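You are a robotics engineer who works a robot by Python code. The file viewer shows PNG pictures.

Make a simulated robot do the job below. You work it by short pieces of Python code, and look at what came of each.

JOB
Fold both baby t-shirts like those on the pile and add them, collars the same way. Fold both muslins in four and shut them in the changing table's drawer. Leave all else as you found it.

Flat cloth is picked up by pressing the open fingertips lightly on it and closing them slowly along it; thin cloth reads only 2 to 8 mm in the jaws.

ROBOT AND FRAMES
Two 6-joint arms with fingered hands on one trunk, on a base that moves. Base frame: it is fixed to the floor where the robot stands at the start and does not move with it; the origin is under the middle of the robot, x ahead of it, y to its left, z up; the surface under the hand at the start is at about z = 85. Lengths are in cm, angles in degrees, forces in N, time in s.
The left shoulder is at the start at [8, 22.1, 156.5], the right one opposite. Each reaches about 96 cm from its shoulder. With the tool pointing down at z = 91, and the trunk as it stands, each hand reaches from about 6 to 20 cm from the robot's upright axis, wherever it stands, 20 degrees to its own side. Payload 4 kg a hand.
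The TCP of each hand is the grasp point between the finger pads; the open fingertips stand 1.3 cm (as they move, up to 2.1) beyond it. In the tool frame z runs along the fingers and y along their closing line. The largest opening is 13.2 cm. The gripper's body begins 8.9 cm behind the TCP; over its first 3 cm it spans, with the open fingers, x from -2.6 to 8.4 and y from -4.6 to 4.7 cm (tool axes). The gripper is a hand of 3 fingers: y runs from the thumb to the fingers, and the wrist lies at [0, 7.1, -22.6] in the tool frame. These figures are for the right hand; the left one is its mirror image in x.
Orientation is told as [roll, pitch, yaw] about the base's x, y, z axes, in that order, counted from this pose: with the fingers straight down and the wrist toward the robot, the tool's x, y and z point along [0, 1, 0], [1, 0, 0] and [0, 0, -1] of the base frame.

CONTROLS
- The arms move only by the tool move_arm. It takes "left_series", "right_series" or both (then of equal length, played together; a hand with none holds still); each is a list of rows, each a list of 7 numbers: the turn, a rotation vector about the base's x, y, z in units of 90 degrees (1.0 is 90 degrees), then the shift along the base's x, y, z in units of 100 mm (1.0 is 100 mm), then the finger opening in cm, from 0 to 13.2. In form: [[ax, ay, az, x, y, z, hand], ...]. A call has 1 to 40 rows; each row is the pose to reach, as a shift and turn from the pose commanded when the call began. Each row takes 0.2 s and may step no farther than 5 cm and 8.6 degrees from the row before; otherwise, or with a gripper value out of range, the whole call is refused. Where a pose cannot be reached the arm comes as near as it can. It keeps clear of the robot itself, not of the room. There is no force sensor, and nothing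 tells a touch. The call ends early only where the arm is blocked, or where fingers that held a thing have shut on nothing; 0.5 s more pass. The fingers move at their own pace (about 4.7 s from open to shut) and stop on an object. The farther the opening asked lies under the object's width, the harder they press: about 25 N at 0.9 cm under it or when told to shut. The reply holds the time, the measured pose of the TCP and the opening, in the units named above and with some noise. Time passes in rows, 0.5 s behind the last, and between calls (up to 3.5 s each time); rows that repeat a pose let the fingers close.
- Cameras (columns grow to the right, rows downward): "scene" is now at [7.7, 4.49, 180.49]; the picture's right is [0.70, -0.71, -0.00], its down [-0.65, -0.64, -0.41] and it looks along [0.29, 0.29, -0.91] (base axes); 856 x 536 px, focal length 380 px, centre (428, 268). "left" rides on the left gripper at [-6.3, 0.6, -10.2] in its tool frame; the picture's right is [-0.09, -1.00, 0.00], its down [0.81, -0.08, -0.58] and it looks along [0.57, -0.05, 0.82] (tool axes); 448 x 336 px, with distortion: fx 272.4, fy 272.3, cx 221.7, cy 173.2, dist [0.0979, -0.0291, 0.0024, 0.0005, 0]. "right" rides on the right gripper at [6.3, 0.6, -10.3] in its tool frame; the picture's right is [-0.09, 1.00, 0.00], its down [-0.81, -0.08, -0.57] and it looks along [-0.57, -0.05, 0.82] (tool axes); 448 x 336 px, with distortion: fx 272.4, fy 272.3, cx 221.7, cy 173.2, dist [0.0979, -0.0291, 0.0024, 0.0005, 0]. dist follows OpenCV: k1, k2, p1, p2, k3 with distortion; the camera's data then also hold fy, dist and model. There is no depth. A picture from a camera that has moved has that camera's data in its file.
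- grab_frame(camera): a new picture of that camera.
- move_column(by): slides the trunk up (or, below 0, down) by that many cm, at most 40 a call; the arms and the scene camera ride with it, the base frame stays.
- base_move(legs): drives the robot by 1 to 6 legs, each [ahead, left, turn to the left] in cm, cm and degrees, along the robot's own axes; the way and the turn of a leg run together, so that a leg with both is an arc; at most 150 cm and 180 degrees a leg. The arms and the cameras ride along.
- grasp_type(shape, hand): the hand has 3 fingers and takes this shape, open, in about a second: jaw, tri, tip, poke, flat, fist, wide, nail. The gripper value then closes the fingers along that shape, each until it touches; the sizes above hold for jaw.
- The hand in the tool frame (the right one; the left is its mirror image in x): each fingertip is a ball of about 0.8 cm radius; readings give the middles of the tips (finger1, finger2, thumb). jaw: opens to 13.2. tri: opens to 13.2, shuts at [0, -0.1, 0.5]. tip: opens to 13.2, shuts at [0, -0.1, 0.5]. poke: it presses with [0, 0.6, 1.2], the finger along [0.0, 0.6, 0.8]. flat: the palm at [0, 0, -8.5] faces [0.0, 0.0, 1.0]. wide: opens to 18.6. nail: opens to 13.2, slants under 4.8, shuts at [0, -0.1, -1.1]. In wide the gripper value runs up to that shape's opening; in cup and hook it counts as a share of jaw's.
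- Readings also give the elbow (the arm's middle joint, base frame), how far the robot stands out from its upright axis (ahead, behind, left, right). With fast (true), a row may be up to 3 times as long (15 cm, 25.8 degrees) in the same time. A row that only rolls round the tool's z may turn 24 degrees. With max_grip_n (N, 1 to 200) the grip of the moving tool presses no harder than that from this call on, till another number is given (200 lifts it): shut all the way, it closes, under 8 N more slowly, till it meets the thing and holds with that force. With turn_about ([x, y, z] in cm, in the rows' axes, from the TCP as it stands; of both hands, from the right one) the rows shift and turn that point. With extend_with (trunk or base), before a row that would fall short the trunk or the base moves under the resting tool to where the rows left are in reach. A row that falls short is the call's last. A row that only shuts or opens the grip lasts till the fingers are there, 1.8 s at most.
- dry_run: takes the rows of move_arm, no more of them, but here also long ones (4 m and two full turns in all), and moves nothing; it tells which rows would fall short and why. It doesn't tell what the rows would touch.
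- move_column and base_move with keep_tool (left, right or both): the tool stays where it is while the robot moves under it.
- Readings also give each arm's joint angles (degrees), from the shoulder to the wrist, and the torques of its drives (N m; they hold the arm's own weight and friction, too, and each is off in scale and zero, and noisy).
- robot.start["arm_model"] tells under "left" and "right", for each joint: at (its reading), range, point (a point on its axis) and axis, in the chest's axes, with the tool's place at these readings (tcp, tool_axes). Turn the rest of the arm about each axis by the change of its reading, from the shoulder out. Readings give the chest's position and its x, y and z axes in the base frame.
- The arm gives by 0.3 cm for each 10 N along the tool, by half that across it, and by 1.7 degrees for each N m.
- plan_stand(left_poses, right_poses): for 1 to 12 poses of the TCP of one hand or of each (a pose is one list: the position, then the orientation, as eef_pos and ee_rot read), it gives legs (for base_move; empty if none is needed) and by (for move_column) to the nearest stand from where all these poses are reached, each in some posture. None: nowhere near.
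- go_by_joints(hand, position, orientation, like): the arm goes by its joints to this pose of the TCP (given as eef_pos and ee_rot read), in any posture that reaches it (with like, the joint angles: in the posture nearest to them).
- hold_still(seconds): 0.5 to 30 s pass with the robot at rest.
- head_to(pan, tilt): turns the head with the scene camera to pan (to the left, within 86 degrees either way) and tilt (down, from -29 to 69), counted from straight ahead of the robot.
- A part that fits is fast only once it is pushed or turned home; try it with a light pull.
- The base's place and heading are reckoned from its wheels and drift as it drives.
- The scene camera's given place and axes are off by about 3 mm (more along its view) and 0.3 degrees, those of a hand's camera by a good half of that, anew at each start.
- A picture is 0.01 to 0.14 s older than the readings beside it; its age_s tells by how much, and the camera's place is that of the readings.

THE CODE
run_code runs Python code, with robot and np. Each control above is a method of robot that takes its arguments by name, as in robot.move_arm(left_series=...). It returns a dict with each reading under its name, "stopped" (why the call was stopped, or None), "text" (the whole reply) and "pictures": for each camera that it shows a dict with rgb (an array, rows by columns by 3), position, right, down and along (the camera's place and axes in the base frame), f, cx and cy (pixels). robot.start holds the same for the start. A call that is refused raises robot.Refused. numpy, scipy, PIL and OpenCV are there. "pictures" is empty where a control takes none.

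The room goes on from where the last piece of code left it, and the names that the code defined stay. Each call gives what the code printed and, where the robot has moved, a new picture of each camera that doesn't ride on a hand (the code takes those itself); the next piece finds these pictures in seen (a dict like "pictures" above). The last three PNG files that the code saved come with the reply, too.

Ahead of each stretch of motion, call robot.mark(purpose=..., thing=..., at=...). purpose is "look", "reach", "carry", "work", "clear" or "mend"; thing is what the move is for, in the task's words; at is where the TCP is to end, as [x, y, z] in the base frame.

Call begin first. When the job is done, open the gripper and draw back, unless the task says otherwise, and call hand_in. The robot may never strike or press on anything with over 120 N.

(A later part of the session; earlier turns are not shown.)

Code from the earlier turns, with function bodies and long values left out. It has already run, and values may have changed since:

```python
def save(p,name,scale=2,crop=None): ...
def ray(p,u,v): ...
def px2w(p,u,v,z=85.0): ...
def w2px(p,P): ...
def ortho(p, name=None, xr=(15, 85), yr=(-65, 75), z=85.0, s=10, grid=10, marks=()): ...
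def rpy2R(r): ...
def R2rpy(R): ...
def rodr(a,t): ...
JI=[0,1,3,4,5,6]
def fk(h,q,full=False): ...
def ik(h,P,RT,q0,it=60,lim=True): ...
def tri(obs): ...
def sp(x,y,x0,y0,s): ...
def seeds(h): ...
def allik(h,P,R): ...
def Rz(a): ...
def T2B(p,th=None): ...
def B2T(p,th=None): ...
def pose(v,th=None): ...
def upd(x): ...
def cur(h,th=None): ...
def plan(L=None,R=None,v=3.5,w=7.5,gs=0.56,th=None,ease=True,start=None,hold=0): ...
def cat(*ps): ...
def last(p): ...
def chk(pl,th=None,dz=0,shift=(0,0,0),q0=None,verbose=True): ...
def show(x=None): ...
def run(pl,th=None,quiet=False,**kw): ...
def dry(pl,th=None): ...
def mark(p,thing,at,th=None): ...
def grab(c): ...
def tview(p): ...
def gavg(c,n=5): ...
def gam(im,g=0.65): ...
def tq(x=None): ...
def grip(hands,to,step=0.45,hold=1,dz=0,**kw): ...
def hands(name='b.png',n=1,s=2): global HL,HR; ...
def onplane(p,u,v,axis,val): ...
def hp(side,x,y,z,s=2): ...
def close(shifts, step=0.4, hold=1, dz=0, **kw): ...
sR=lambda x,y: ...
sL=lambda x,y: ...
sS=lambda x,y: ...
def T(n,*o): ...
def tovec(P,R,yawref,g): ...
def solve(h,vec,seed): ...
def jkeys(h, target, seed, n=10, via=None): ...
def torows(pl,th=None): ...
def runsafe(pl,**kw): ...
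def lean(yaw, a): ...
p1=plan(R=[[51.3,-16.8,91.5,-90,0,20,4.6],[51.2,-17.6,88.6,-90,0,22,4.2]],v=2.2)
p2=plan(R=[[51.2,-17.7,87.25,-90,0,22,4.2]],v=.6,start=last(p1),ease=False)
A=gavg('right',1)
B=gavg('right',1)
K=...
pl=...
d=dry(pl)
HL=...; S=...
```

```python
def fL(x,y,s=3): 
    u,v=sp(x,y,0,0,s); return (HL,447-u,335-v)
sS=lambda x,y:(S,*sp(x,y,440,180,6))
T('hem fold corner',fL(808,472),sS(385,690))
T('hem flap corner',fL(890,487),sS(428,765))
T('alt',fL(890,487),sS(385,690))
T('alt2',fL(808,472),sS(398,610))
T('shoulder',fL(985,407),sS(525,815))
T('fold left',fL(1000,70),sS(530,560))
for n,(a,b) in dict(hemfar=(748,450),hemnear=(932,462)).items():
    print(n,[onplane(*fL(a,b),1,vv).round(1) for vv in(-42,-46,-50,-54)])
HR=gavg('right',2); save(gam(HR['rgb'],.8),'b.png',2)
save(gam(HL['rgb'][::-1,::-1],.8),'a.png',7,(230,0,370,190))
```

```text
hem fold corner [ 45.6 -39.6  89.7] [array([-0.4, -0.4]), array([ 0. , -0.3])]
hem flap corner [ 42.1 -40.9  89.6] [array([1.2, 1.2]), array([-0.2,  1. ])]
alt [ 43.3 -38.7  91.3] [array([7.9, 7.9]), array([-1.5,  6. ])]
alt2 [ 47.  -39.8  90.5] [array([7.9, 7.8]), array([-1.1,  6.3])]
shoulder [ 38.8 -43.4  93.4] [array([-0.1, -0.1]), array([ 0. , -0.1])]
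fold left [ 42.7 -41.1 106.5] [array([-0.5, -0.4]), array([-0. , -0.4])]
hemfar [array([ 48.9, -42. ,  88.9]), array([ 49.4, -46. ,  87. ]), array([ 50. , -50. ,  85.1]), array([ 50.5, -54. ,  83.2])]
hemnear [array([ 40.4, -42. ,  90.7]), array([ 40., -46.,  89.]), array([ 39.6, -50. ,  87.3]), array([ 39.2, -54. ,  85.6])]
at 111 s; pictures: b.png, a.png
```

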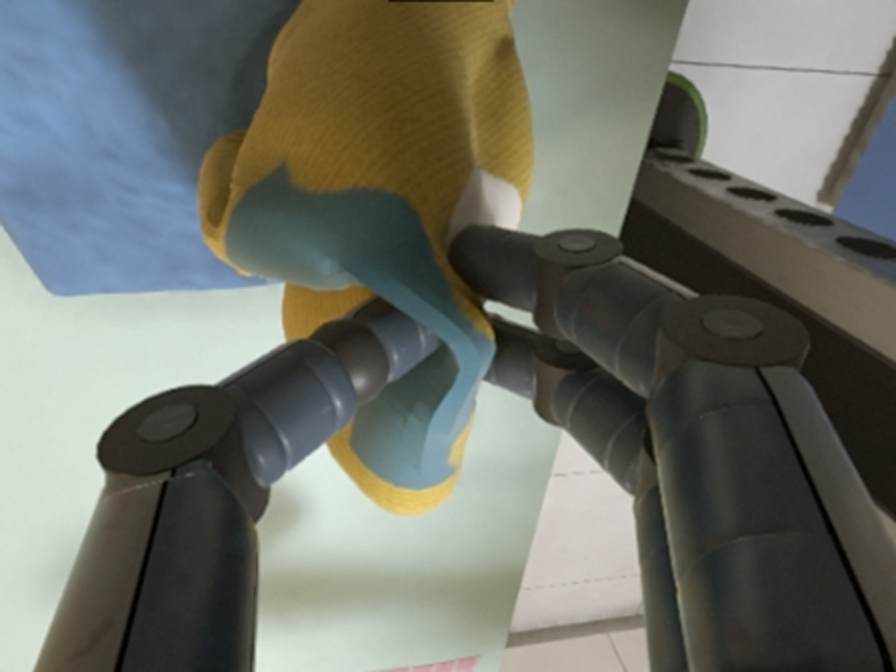

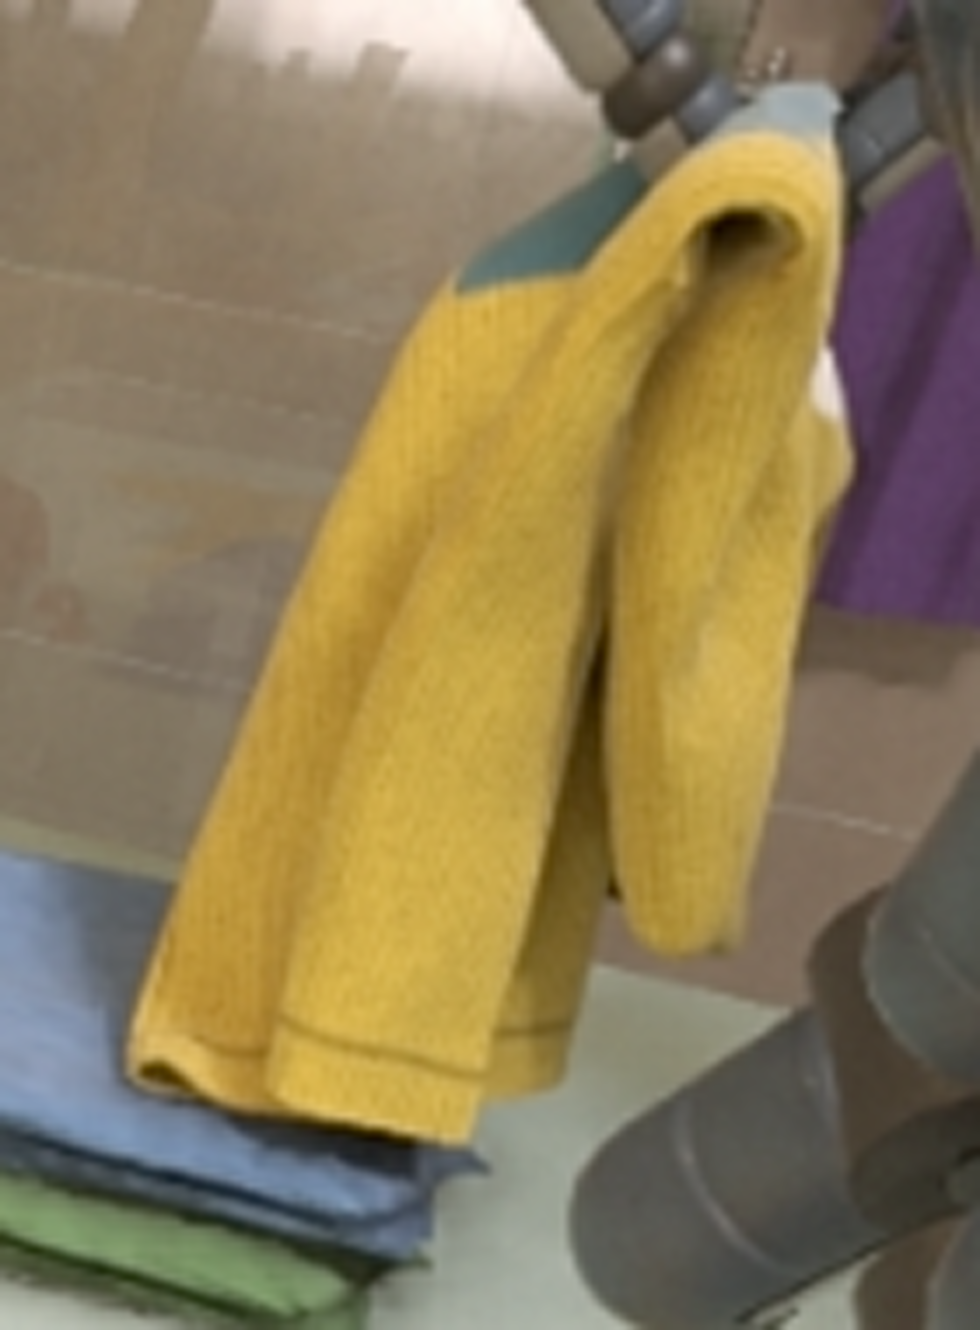

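```python
for z in(89.5,95,100,104):
    print(z,'scene',px2w(*sS(668,480),z).round(1),'right',[px2w(HR,*sp(a,b,0,0,2),z).round(1) for a,b in((202,200),(215,145),(285,320))])
T('x',fL(748,450),(HR,*sp(285,320,0,0,2)))
T('y',fL(748,450),(HR,*sp(215,145,0,0,2)))
T('z',fL(888,122),(HR,*sp(230,235,0,0,2)))
```

```text
89.5 scene [ 55.  -52.3  89.5] right [array([ 49.7, -43.5,  89.5]), array([ 48.8, -46. ,  89.5]), array([ 46.4, -36.9,  89.5])]
95 scene [ 52.  -50.3  95. ] right [array([ 48.7, -45.4,  95. ]), array([ 48. , -47.4,  95. ]), array([ 46.1, -40.1,  95. ])]
100 scene [ 49.2 -48.4 100. ] right [array([ 47.8, -47. , 100. ]), array([ 47.2, -48.6, 100. ]), array([ 45.8, -43. , 100. ])]
104 scene [ 47.  -46.9 104. ] right [array([ 47.1, -48.4, 104. ]), array([ 46.6, -49.6, 104. ]), array([ 45.6, -45.3, 104. ])]
x [ 47.3 -37.6  90.9] [array([-7. , -2.4]), array([-9.8,  1.4])]
y [ 49.2 -45.4  87.2] [array([-0.8, -0.3]), array([-1.6,  0. ])]
z [ 46.6 -47.6 103.9] [array([0., 0.]), array([ 0.1, -0. ])]
at 111 s; pictures: none, as the robot has not moved
```

```python
pl=plan(R=[[41,-47,109,-168,*lean(-168,7),0],[36,-47,108.5,-168,*lean(-168,4),0]],v=2); chk(pl); d=dry(pl)
if 'would fall short' not in d['text']:
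    x=run(pl); HL=gavg('left',3); save(gam(HL['rgb'][::-1,::-1],.8),'b.png',3)
    HR=gavg('right',2); save(gam(HR['rgb'],.8),'a.png',2)
    S=gavg('scene',2); save(S,'c.png',6,(440,200,620,360))
```

```text
right 6 rows; bad [] maxerr 0.01 min [   6.  -10.  131.    9. -104.  163.] max [  10.    1.  144.   13. -100.  166.] step 4.0 elbow z 110.0
every row is in reach
right fingertips at the last pose, as now bent (base frame): [[50.0, -32.9, 108.1], [48.8, -30.8, 108.1], [50.8, -30.9, 108.2]]
t 112.5 stopped: None chest [ -0.6 -21.2 148. ]
  left [  46.04  -15.04   99.95 -165.84   -0.2    27.07] w 8.06 q [-12.3, -6.3, 0.0, 120.4, 4.0, -72.9, -143.4]
  right [  35.99  -47.06  108.49 -168.01    4.      0.44] w 0.61 q [11.6, -10.7, 0.0, 144.8, 14.3, -100.2, 163.1]
at 113 s; pictures: scene, b.png, a.png, c.png
```

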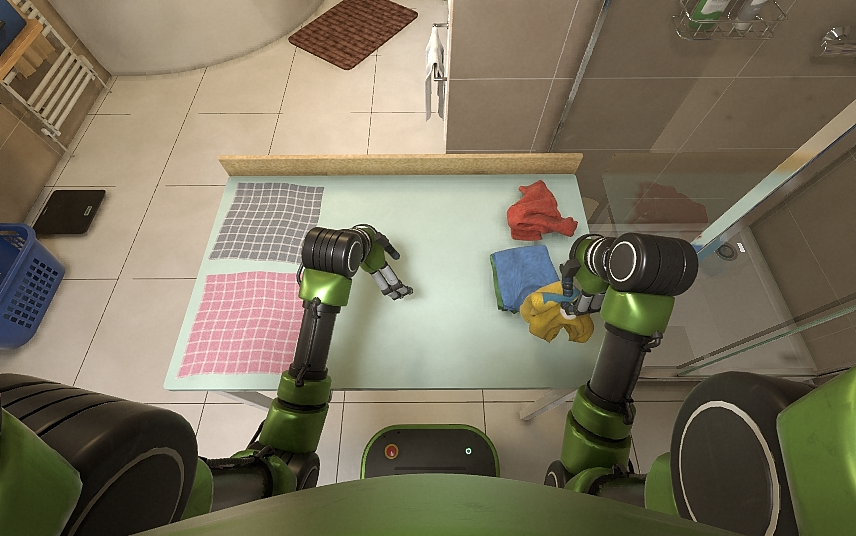

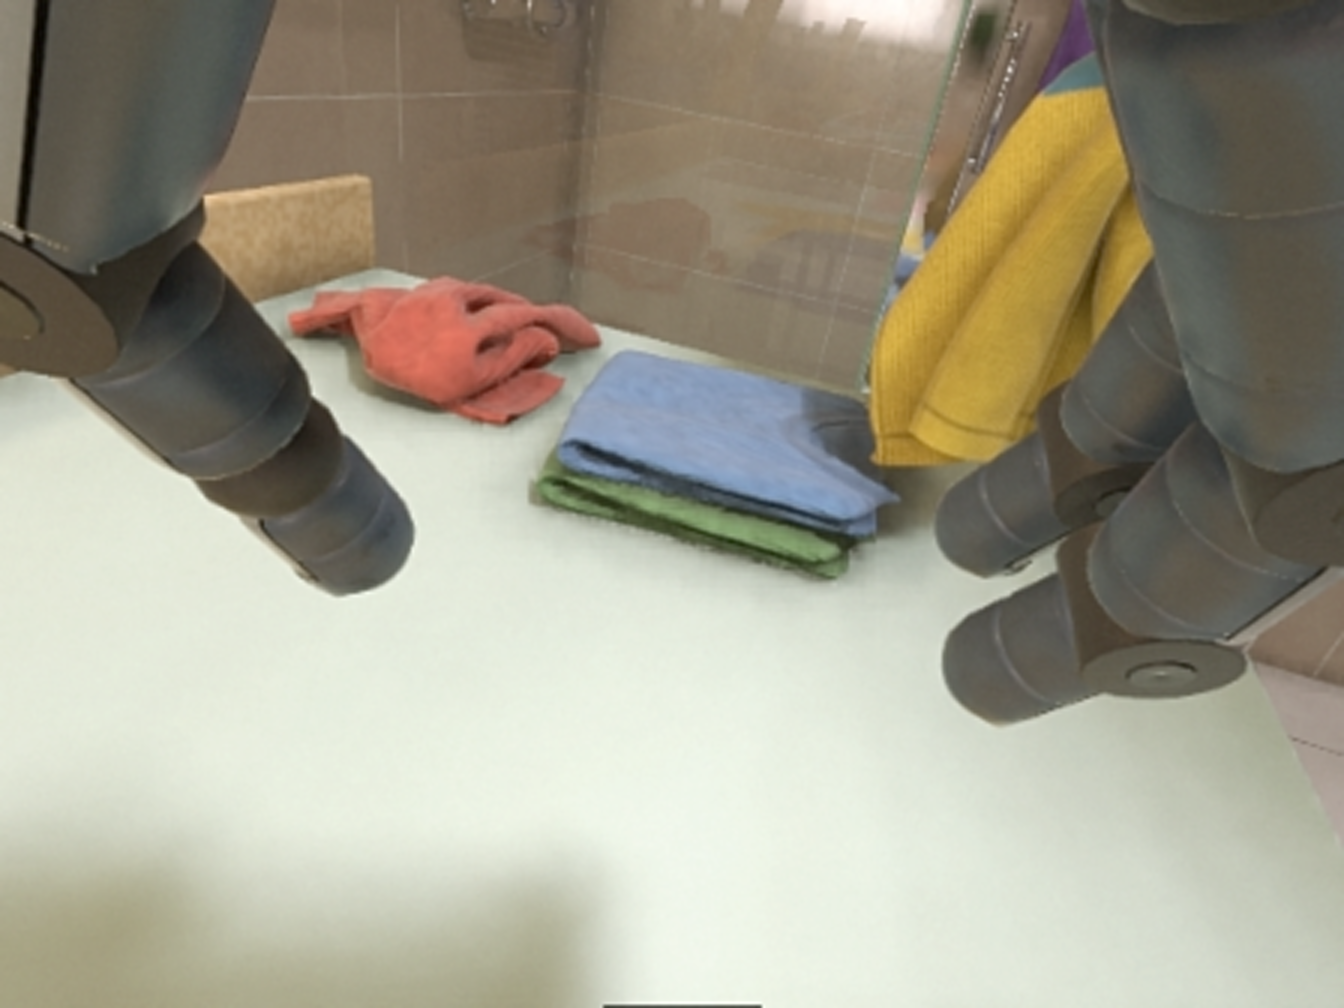

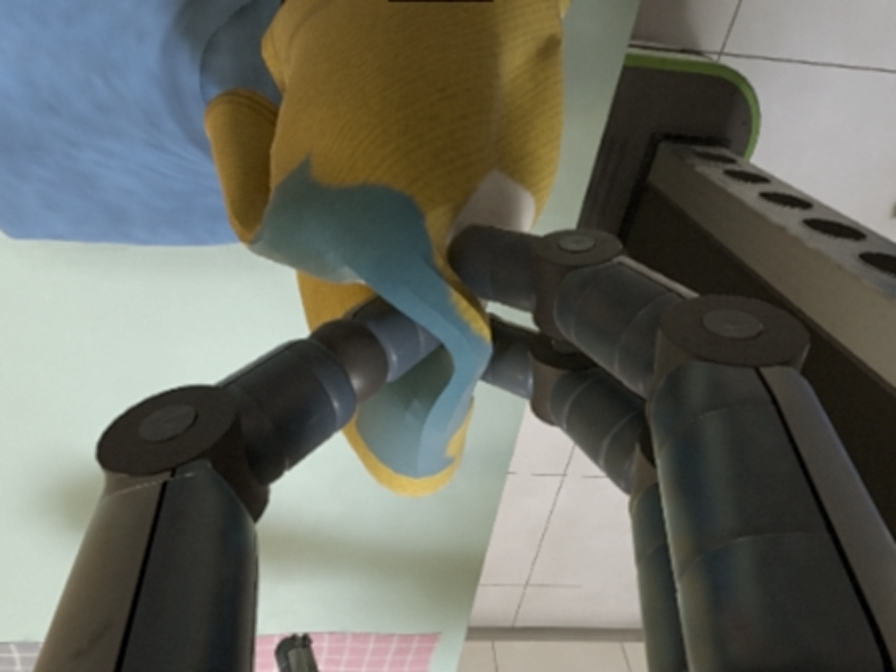

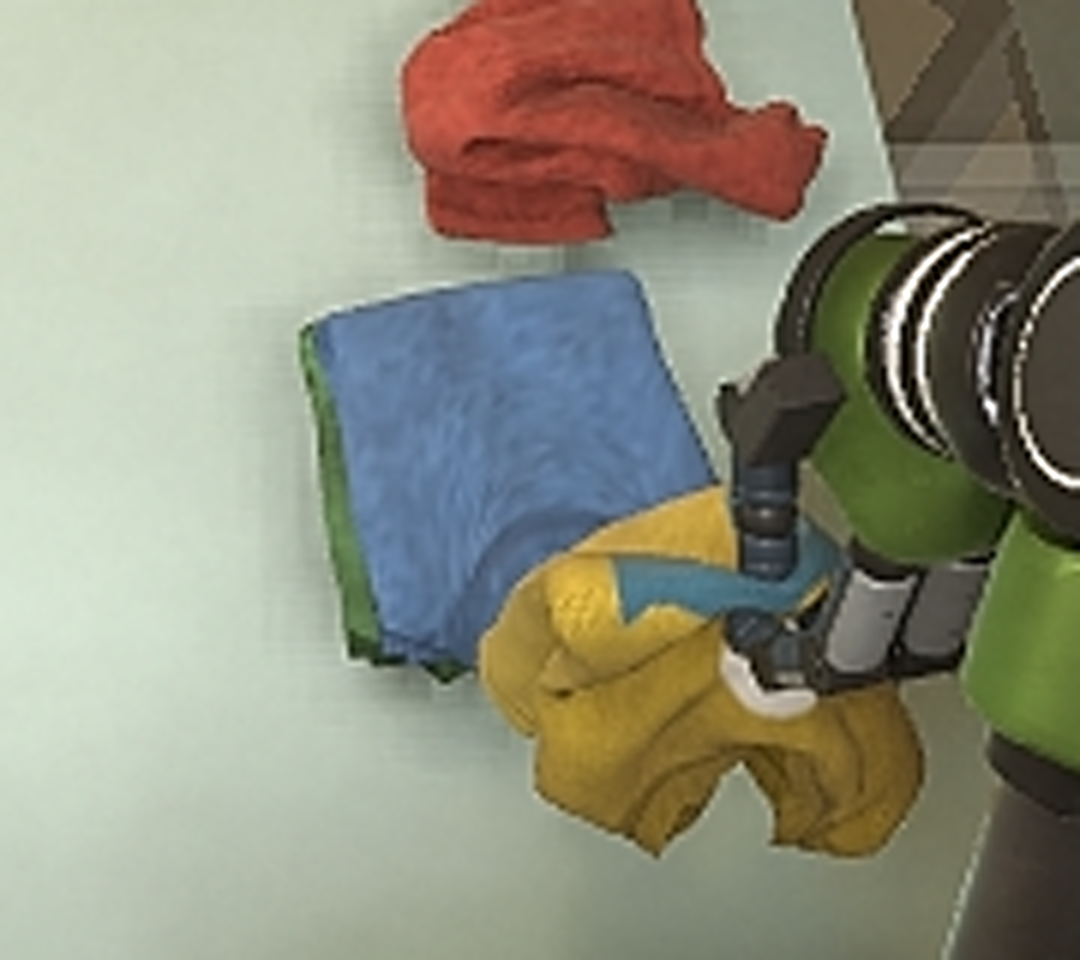

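```python
T('hem R corner',fL(874,460),(HR,*sp(208,105,0,0,2)))
T('hem R corner b',fL(874,460),(HR,*sp(225,92,0,0,2)))
T('bulge',fL(878,350),(HR,*sp(245,243,0,0,2)))
T('fold R',fL(1045,93),(HR,*sp(255,245,0,0,2)))
sS=lambda x,y:(S,*sp(x,y,440,200,6))
T('hem L',fL(915,438),sS(482,665))
save(gam(HL['rgb'][::-1,::-1],.8),'a.png',7,(270,0,400,180))
```

```text
hem R corner [ 44.4 -46.1  88.7] [array([9.1, 5.4]), array([18.7,  3.7])]
hem R corner b [ 44.  -46.7  88.3] [array([7.1, 4. ]), array([14.3,  2.9])]
bulge [ 43.8 -42.1  95.1] [array([-2.3, -1.1]), array([-4.1, -0.2])]
fold R [ 40.6 -47.2 105.9] [array([-0.3, -0.1]), array([-0.9, -0.1])]
hem L [ 41.1 -42.6  91.2] [array([-1.6, -1.4]), array([ 0.2, -1.2])]
at 113 s; pictures: a.png
```

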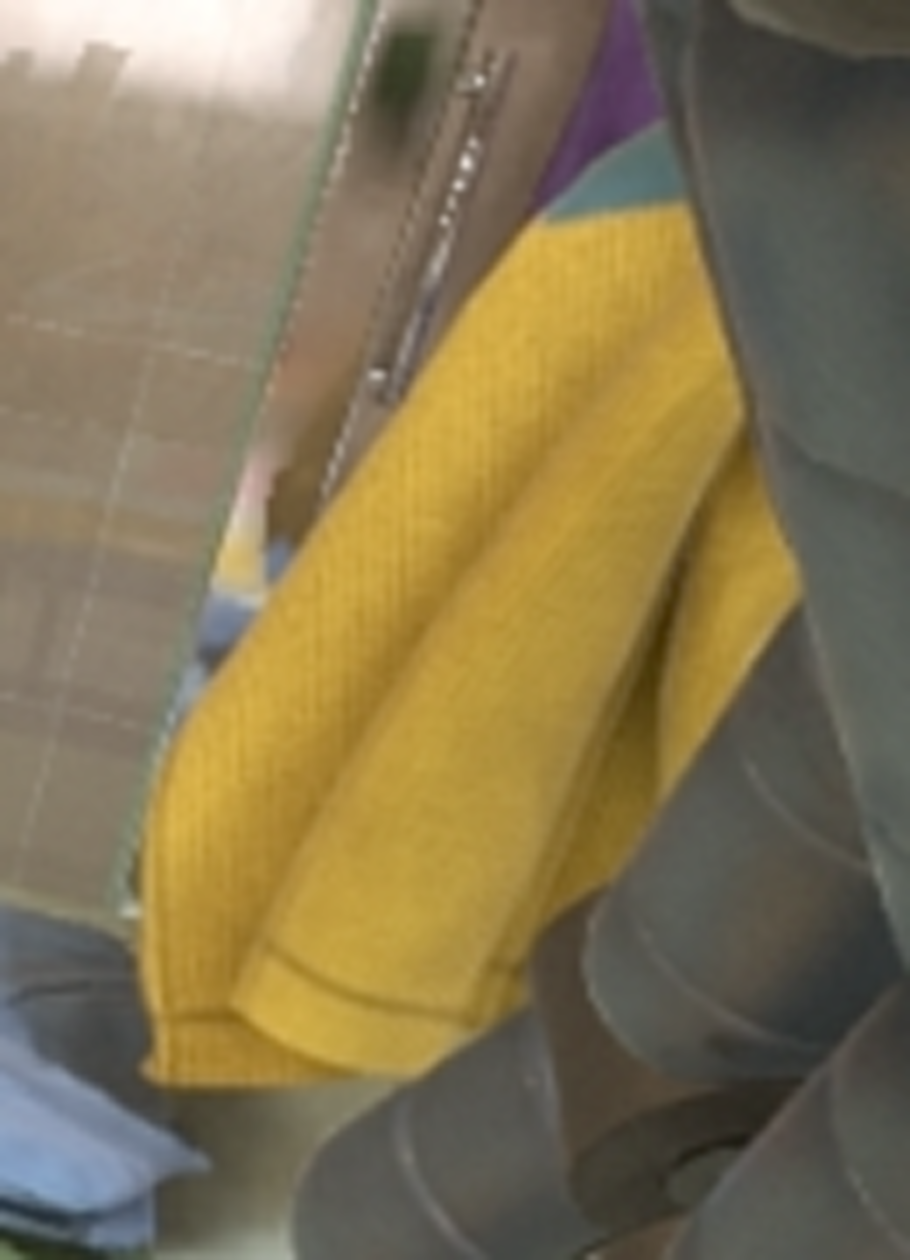

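```python
def ln(a,d): return [a*np.cos(np.radians(d)),a*np.sin(np.radians(d))]   # wrist leans by a toward direction d
for yaw in(-150,-140):
    d=yaw+26
    K=[[42,-40,109.5,yaw-12,*ln(12,d),0],[50,-27,108,yaw,*ln(40,d),0],[52,-22,105,yaw,*ln(60,d),0]]
    pl=plan(R=K,v=2.5,w=6); Q=chk(pl); print(Q['right'][::2,JI].round())
```

```text
right 15 rows; bad [] maxerr 0.01 min [ -9. -12. 109.  15. -99. 114.] max [ 10.  -9. 144.  92. -31. 168.] step 14.0 elbow z 110.0
[[ 10. -10. 144.  15. -99. 164.]
 [  7.  -9. 142.  19. -92. 167.]
 [  4.  -9. 140.  24. -83. 168.]
 [  1.  -9. 135.  30. -74. 165.]
 [ -2.  -9. 130.  38. -62. 161.]
 [ -5. -10. 123.  49. -48. 152.]
 [ -8. -12. 115.  72. -34. 132.]
 [ -9. -12. 109.  92. -31. 114.]]
right 15 rows; bad [] maxerr 0.01 min [  -4.  -10.  105.   16. -100.  116.] max [ 11.  -6. 144.  92. -46. 163.] step 11.0 elbow z 110.0
[[  11.  -10.  144.   16. -100.  163.]
 [   9.   -7.  141.   26.  -95.  161.]
 [   7.   -6.  137.   34.  -88.  159.]
 [   4.   -6.  133.   41.  -80.  156.]
 [   2.   -6.  127.   49.  -71.  151.]
 [  -1.   -6.  120.   60.  -58.  143.]
 [  -3.   -8.  110.   79.  -48.  127.]
 [  -4.   -8.  105.   92.  -46.  116.]]
at 113 s; pictures: none, as the robot has not moved
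```

```python
mark('mend','folded yellow baby t-shirt',[44,-28,88])
yaw=-140; d_=yaw+26
K=[[42,-40,110,yaw-12,*ln(12,d_),0],[49,-29,108,yaw,*ln(40,d_),0],[51,-24,105,yaw,*ln(60,d_),0]]
L=[[43,-3,101,-160,0,22,8],[41,8,102,-152,0,18,8],[40,12,102,-150,0,18,8]]
pl=plan(R=K,L=L,v=2.5,w=6); chk(pl); d=dry(pl)
if 'would fall short' not in d['text']:
    x=run(pl); HL=gavg('left',2); HR=gavg('right',2); save(gam(np.hstack([HL['rgb'][::-1,::-1],HR['rgb']]),.8),'b.png',2)
    S=gavg('scene',2); save(S,'c.png',6,(360,180,540,330))
```

```text
left 16 rows; bad [] maxerr 0.01 min [ -10.  -10.  121.    5.  -89. -171.] max [  30.   -7.  129.   12.  -74. -145.] step 4.0 elbow z 110.0
right 16 rows; bad [] maxerr 0.00 min [  -0.  -10.  106.   15. -100.  116.] max [ 11.  -6. 144.  93. -49. 163.] step 10.0 elbow z 110.0
every row is in reach
left fingertips at the last pose, as now bent (base frame): [[29.3, 22.3, 101.9], [31.1, 20.8, 102.6], [36.4, 28.9, 100.9]]
right fingertips at the last pose, as now bent (base frame): [[56.8, -4.8, 103.7], [54.7, -4.2, 104.6], [56.5, -4.0, 105.5]]
t 117.0 stopped: None chest [ -0.6 -21.2 148. ]
  left [  39.98   12.    102.04 -150.24    0.27   18.09] w 8.06 q [29.6, -7.2, 0.0, 128.2, 12.4, -89.1, -170.6]
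  right [  51.    -23.91  104.96 -140.47  -24.81  -54.66] w 0.65 q [-0.4, -10.1, 0.0, 107.0, 92.9, -48.6, 115.8]
at 118 s; pictures: scene, b.png, c.png
```

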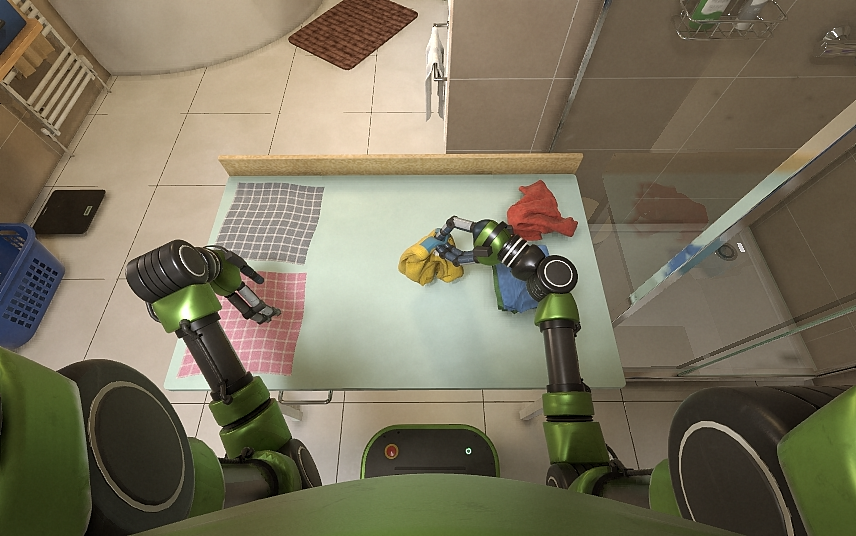

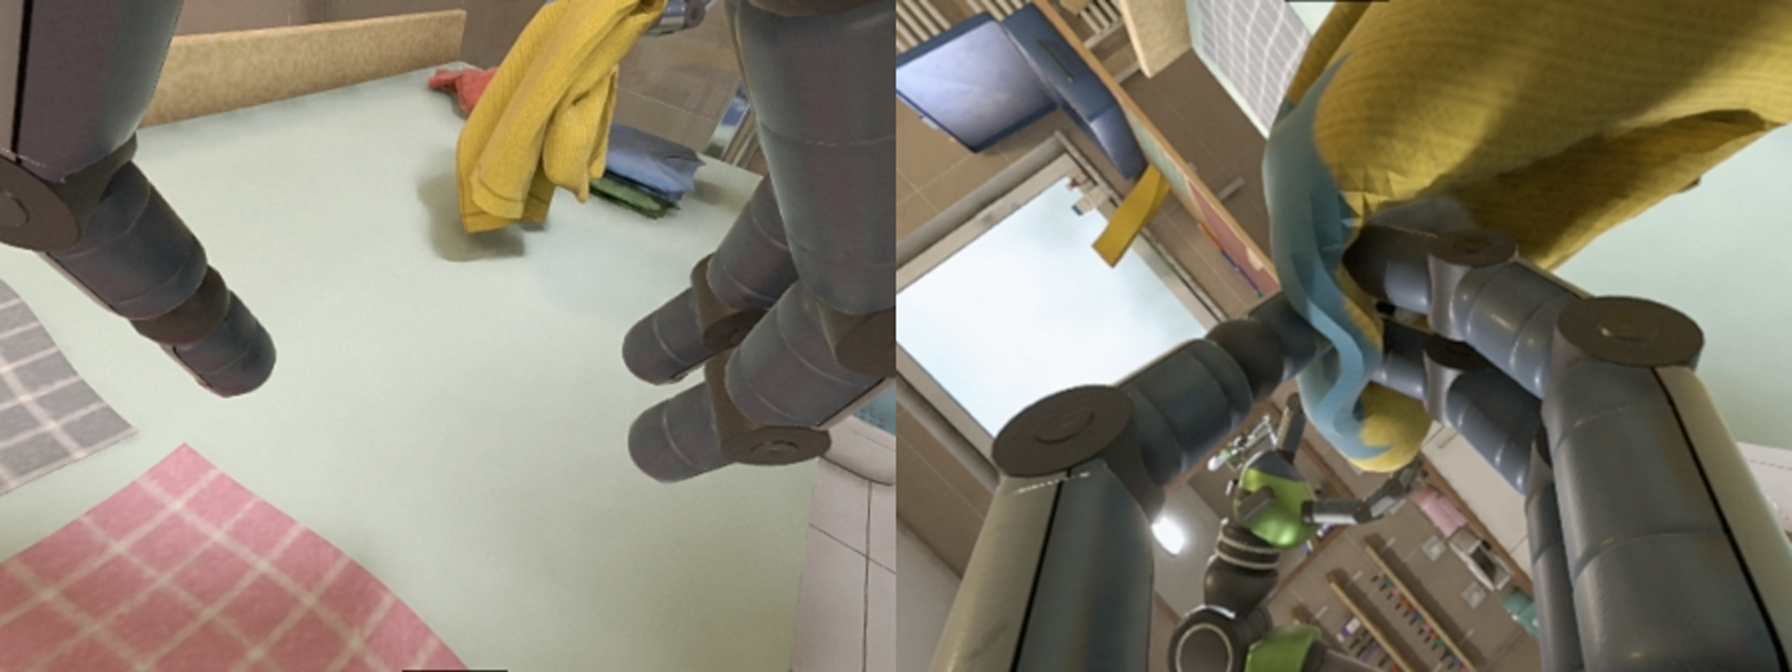

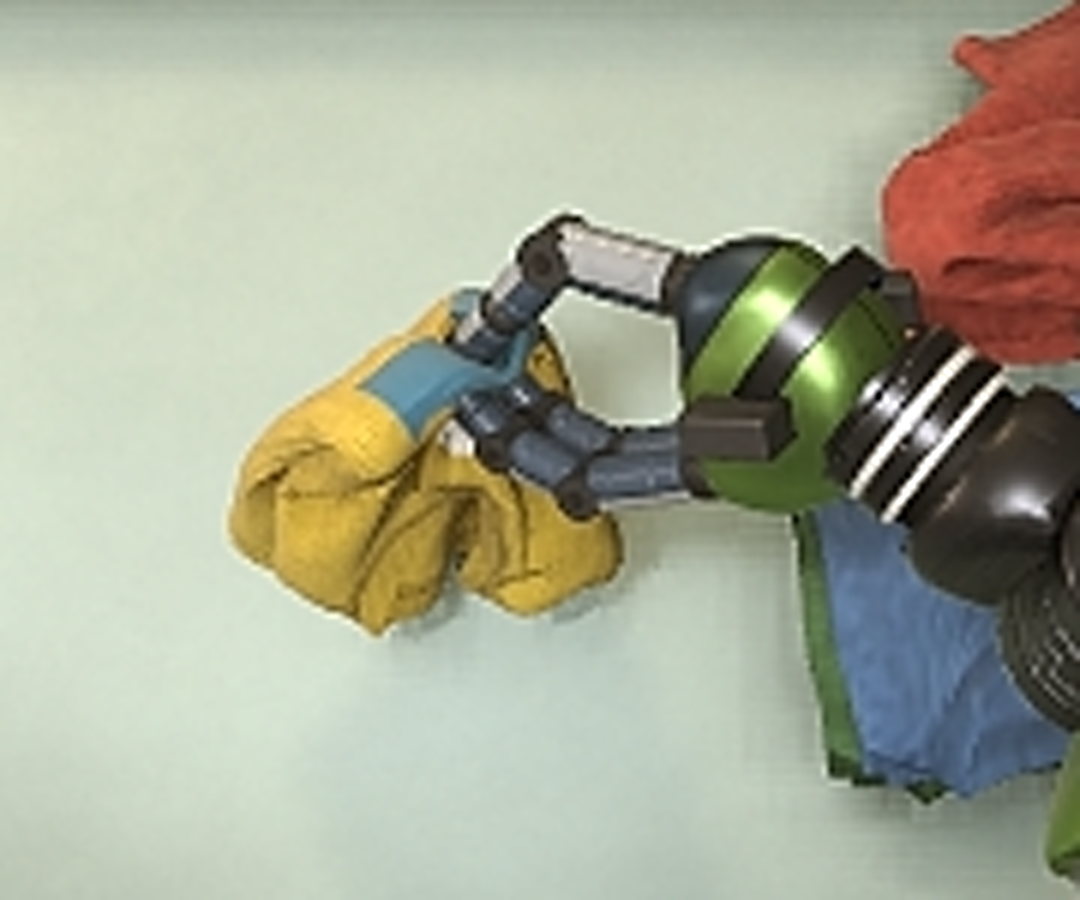

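```python
yaw=-143
K=[[60,-16.5,105,yaw,*ln(55,-128),0],[65,-13,103.5,yaw,*ln(52,-138),0],[62.5,-14.8,100.5,yaw,*ln(50,-142),0],[56,-19.3,97,yaw,*ln(46,-142),0],[50,-23.5,93.8,yaw,*ln(40,-140),0],[45.5,-26.6,90.6,yaw,*ln(32,-138),0]]
pl=plan(R=K,v=2,w=5); Q=chk(pl); print(Q['right'][::2,JI].round()); d=dry(pl)
```

```text
right 25 rows; bad [] maxerr 0.01 min [-22. -19.  87.  57. -46. 105.] max [ -2.   9. 106.  92. -16. 121.] step 4.0 elbow z 110.0
[[ -2.  -9. 106.  92. -46. 116.]
 [ -8.  -6. 103.  89. -39. 115.]
 [-13.  -2. 100.  85. -32. 115.]
 [-17.   3.  96.  80. -26. 114.]
 [-20.   8.  90.  77. -21. 111.]
 [-22.   7.  88.  74. -17. 108.]
 [-22.   3.  91.  76. -16. 105.]
 [-21.  -2.  94.  74. -17. 106.]
 [-19.  -7.  98.  72. -19. 108.]
 [-17. -11. 101.  69. -22. 111.]
 [-15. -15. 104.  66. -25. 113.]
 [-13. -18. 106.  61. -28. 118.]
 [-13. -19. 106.  57. -30. 121.]]
every row is in reach
right fingertips at the last pose, as now bent (base frame): [[52.6, -9.9, 89.8], [50.6, -8.6, 90.0], [52.3, -8.3, 90.9]]
at 118 s; pictures: scene
```

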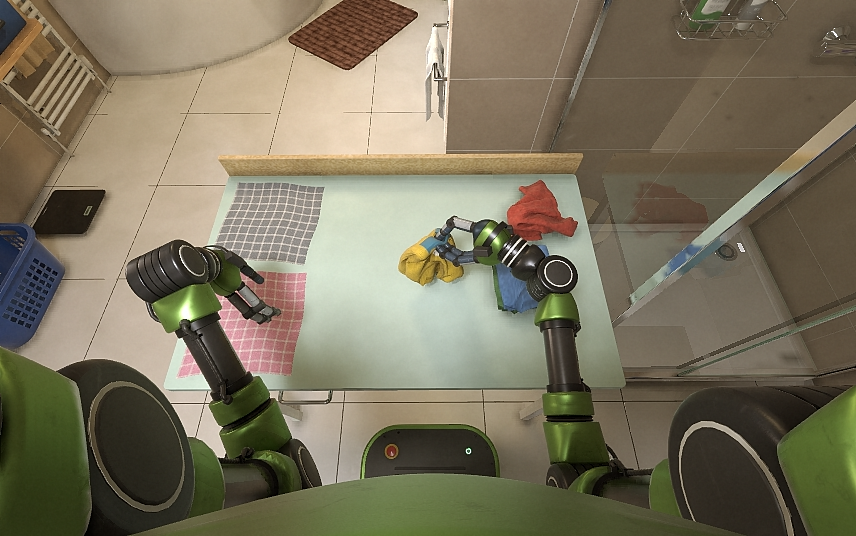

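```python
pl=plan(R=K[:4],v=2,w=5)
x=run(pl); HL=gavg('left',2); HR=gavg('right',1); save(gam(np.hstack([HL['rgb'][::-1,::-1],HR['rgb']]),.8),'b.png',2)
S=gavg('scene',2); save(S,'c.png',6,(340,180,520,330))
```

```text
t 121.8 stopped: None chest [ -0.6 -21.2 148. ]
  left [  39.98   12.    102.03 -150.24    0.27   18.09] w 8.06 q [29.6, -7.2, 0.0, 128.2, 12.4, -89.1, -170.6]
  right [  55.92  -19.3    97.04 -142.73  -36.17  -28.59] w 0.65 q [-19.3, -6.4, 0.0, 98.3, 72.9, -19.6, 107.5]
at 122 s; pictures: scene, b.png, c.png
```

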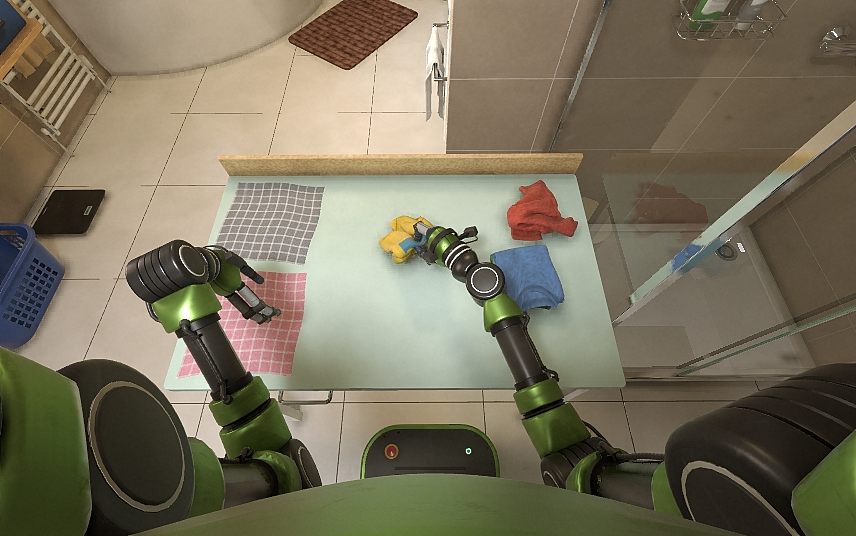

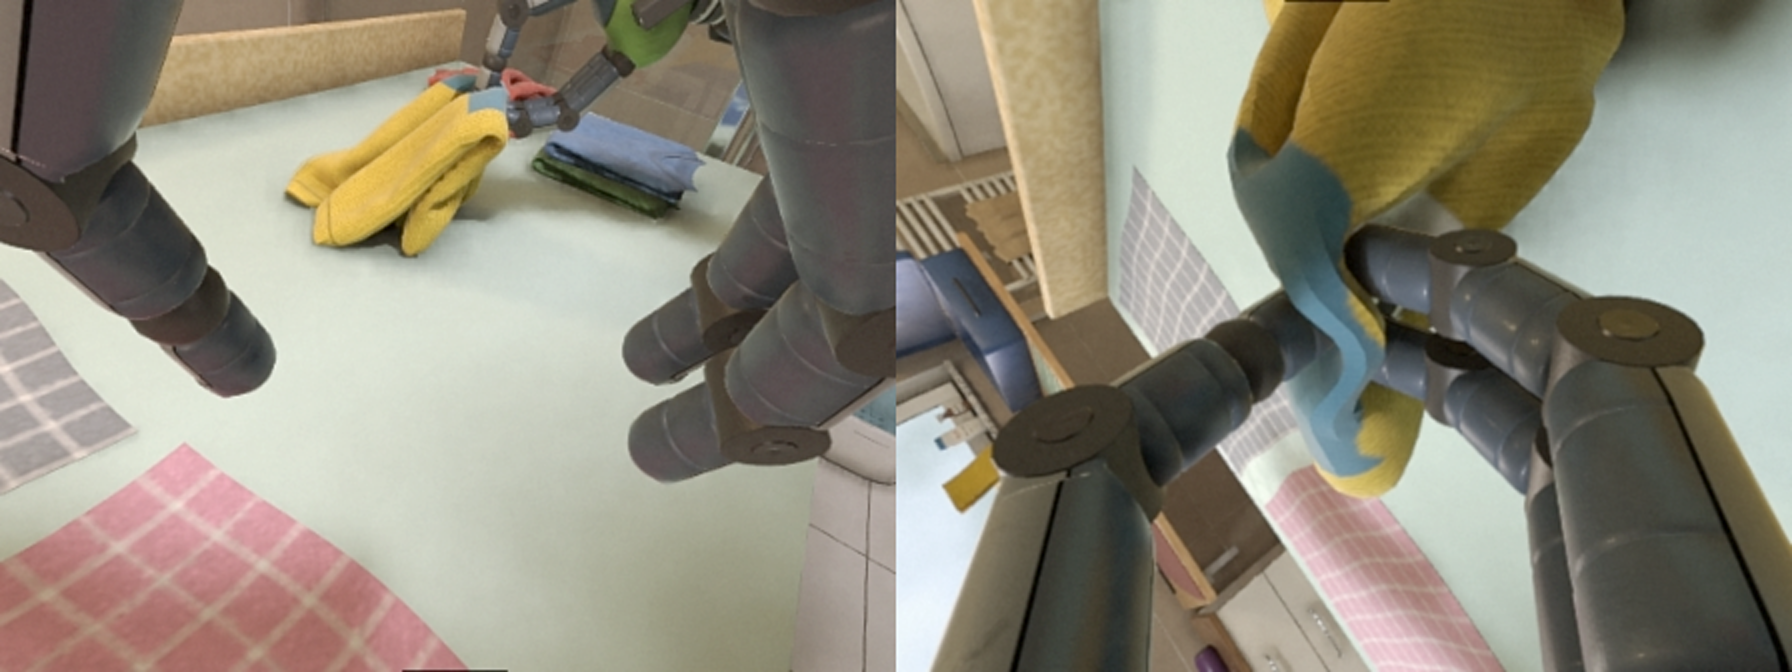

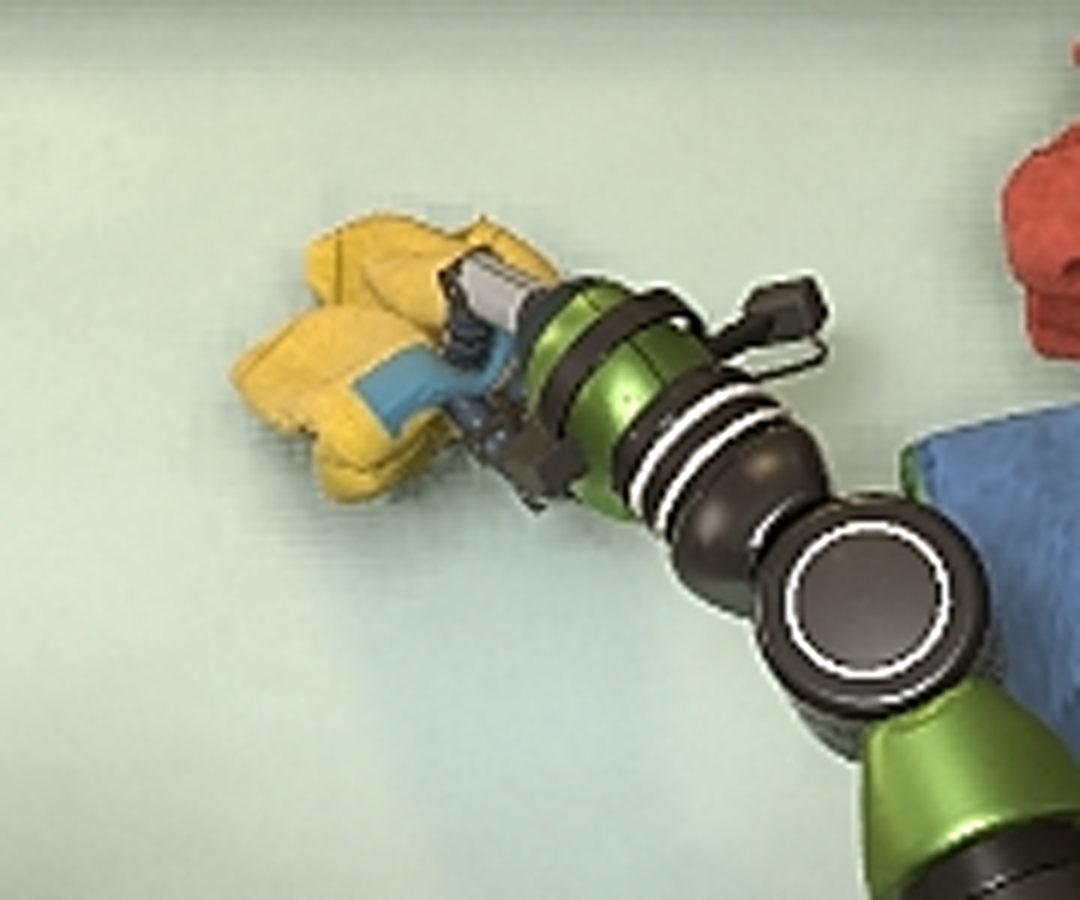

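```python
pl=plan(R=K[4:]+[[44,-27.7,88.3,yaw,*ln(24,-140),0]],v=2,w=5)
p2=plan(R=[[43.3,-28.3,88.6,yaw,*ln(14,-140),2.2],[41.8,-29.5,90.5,yaw,*ln(10,-140),4]],start=last(pl),v=1.5,w=4,ease=False)
p3=plan(R=[[39,-33,96,yaw,*ln(5,-140),4.5],[37,-37,99,yaw,0,0,4.5]],start=last(p2),v=2.5)
pl=cat(pl,p2,p3); chk(pl)
x=run(pl); HL=gavg('left',2); HR=gavg('right',2); save(gam(np.hstack([HL['rgb'][::-1,::-1],HR['rgb']]),.8),'b.png',2)
S=gavg('scene',3); ortho(S,'a.png',xr=(34,68),yr=(-42,-4),z=86.5,s=26,grid=2)
```

```text
right 26 rows; bad [] maxerr 0.01 min [-19. -19.  98.  20. -79. 108.] max [ -6.  -7. 132.  73. -20. 154.] step 7.0 elbow z 110.0
t 128.0 stopped: None chest [ -0.6 -21.2 148. ]
  left [  39.99   11.98  102.03 -150.24    0.27   18.09] w 8.06 q [29.5, -7.2, 0.0, 128.1, 12.3, -89.1, -170.6]
  right [  36.99  -37.04   98.99 -143.      0.16    0.12] w 4.43 q [-5.2, -18.8, 0.0, 132.6, 20.4, -79.2, 150.2]
at 128 s; pictures: scene, b.png, a.png
```

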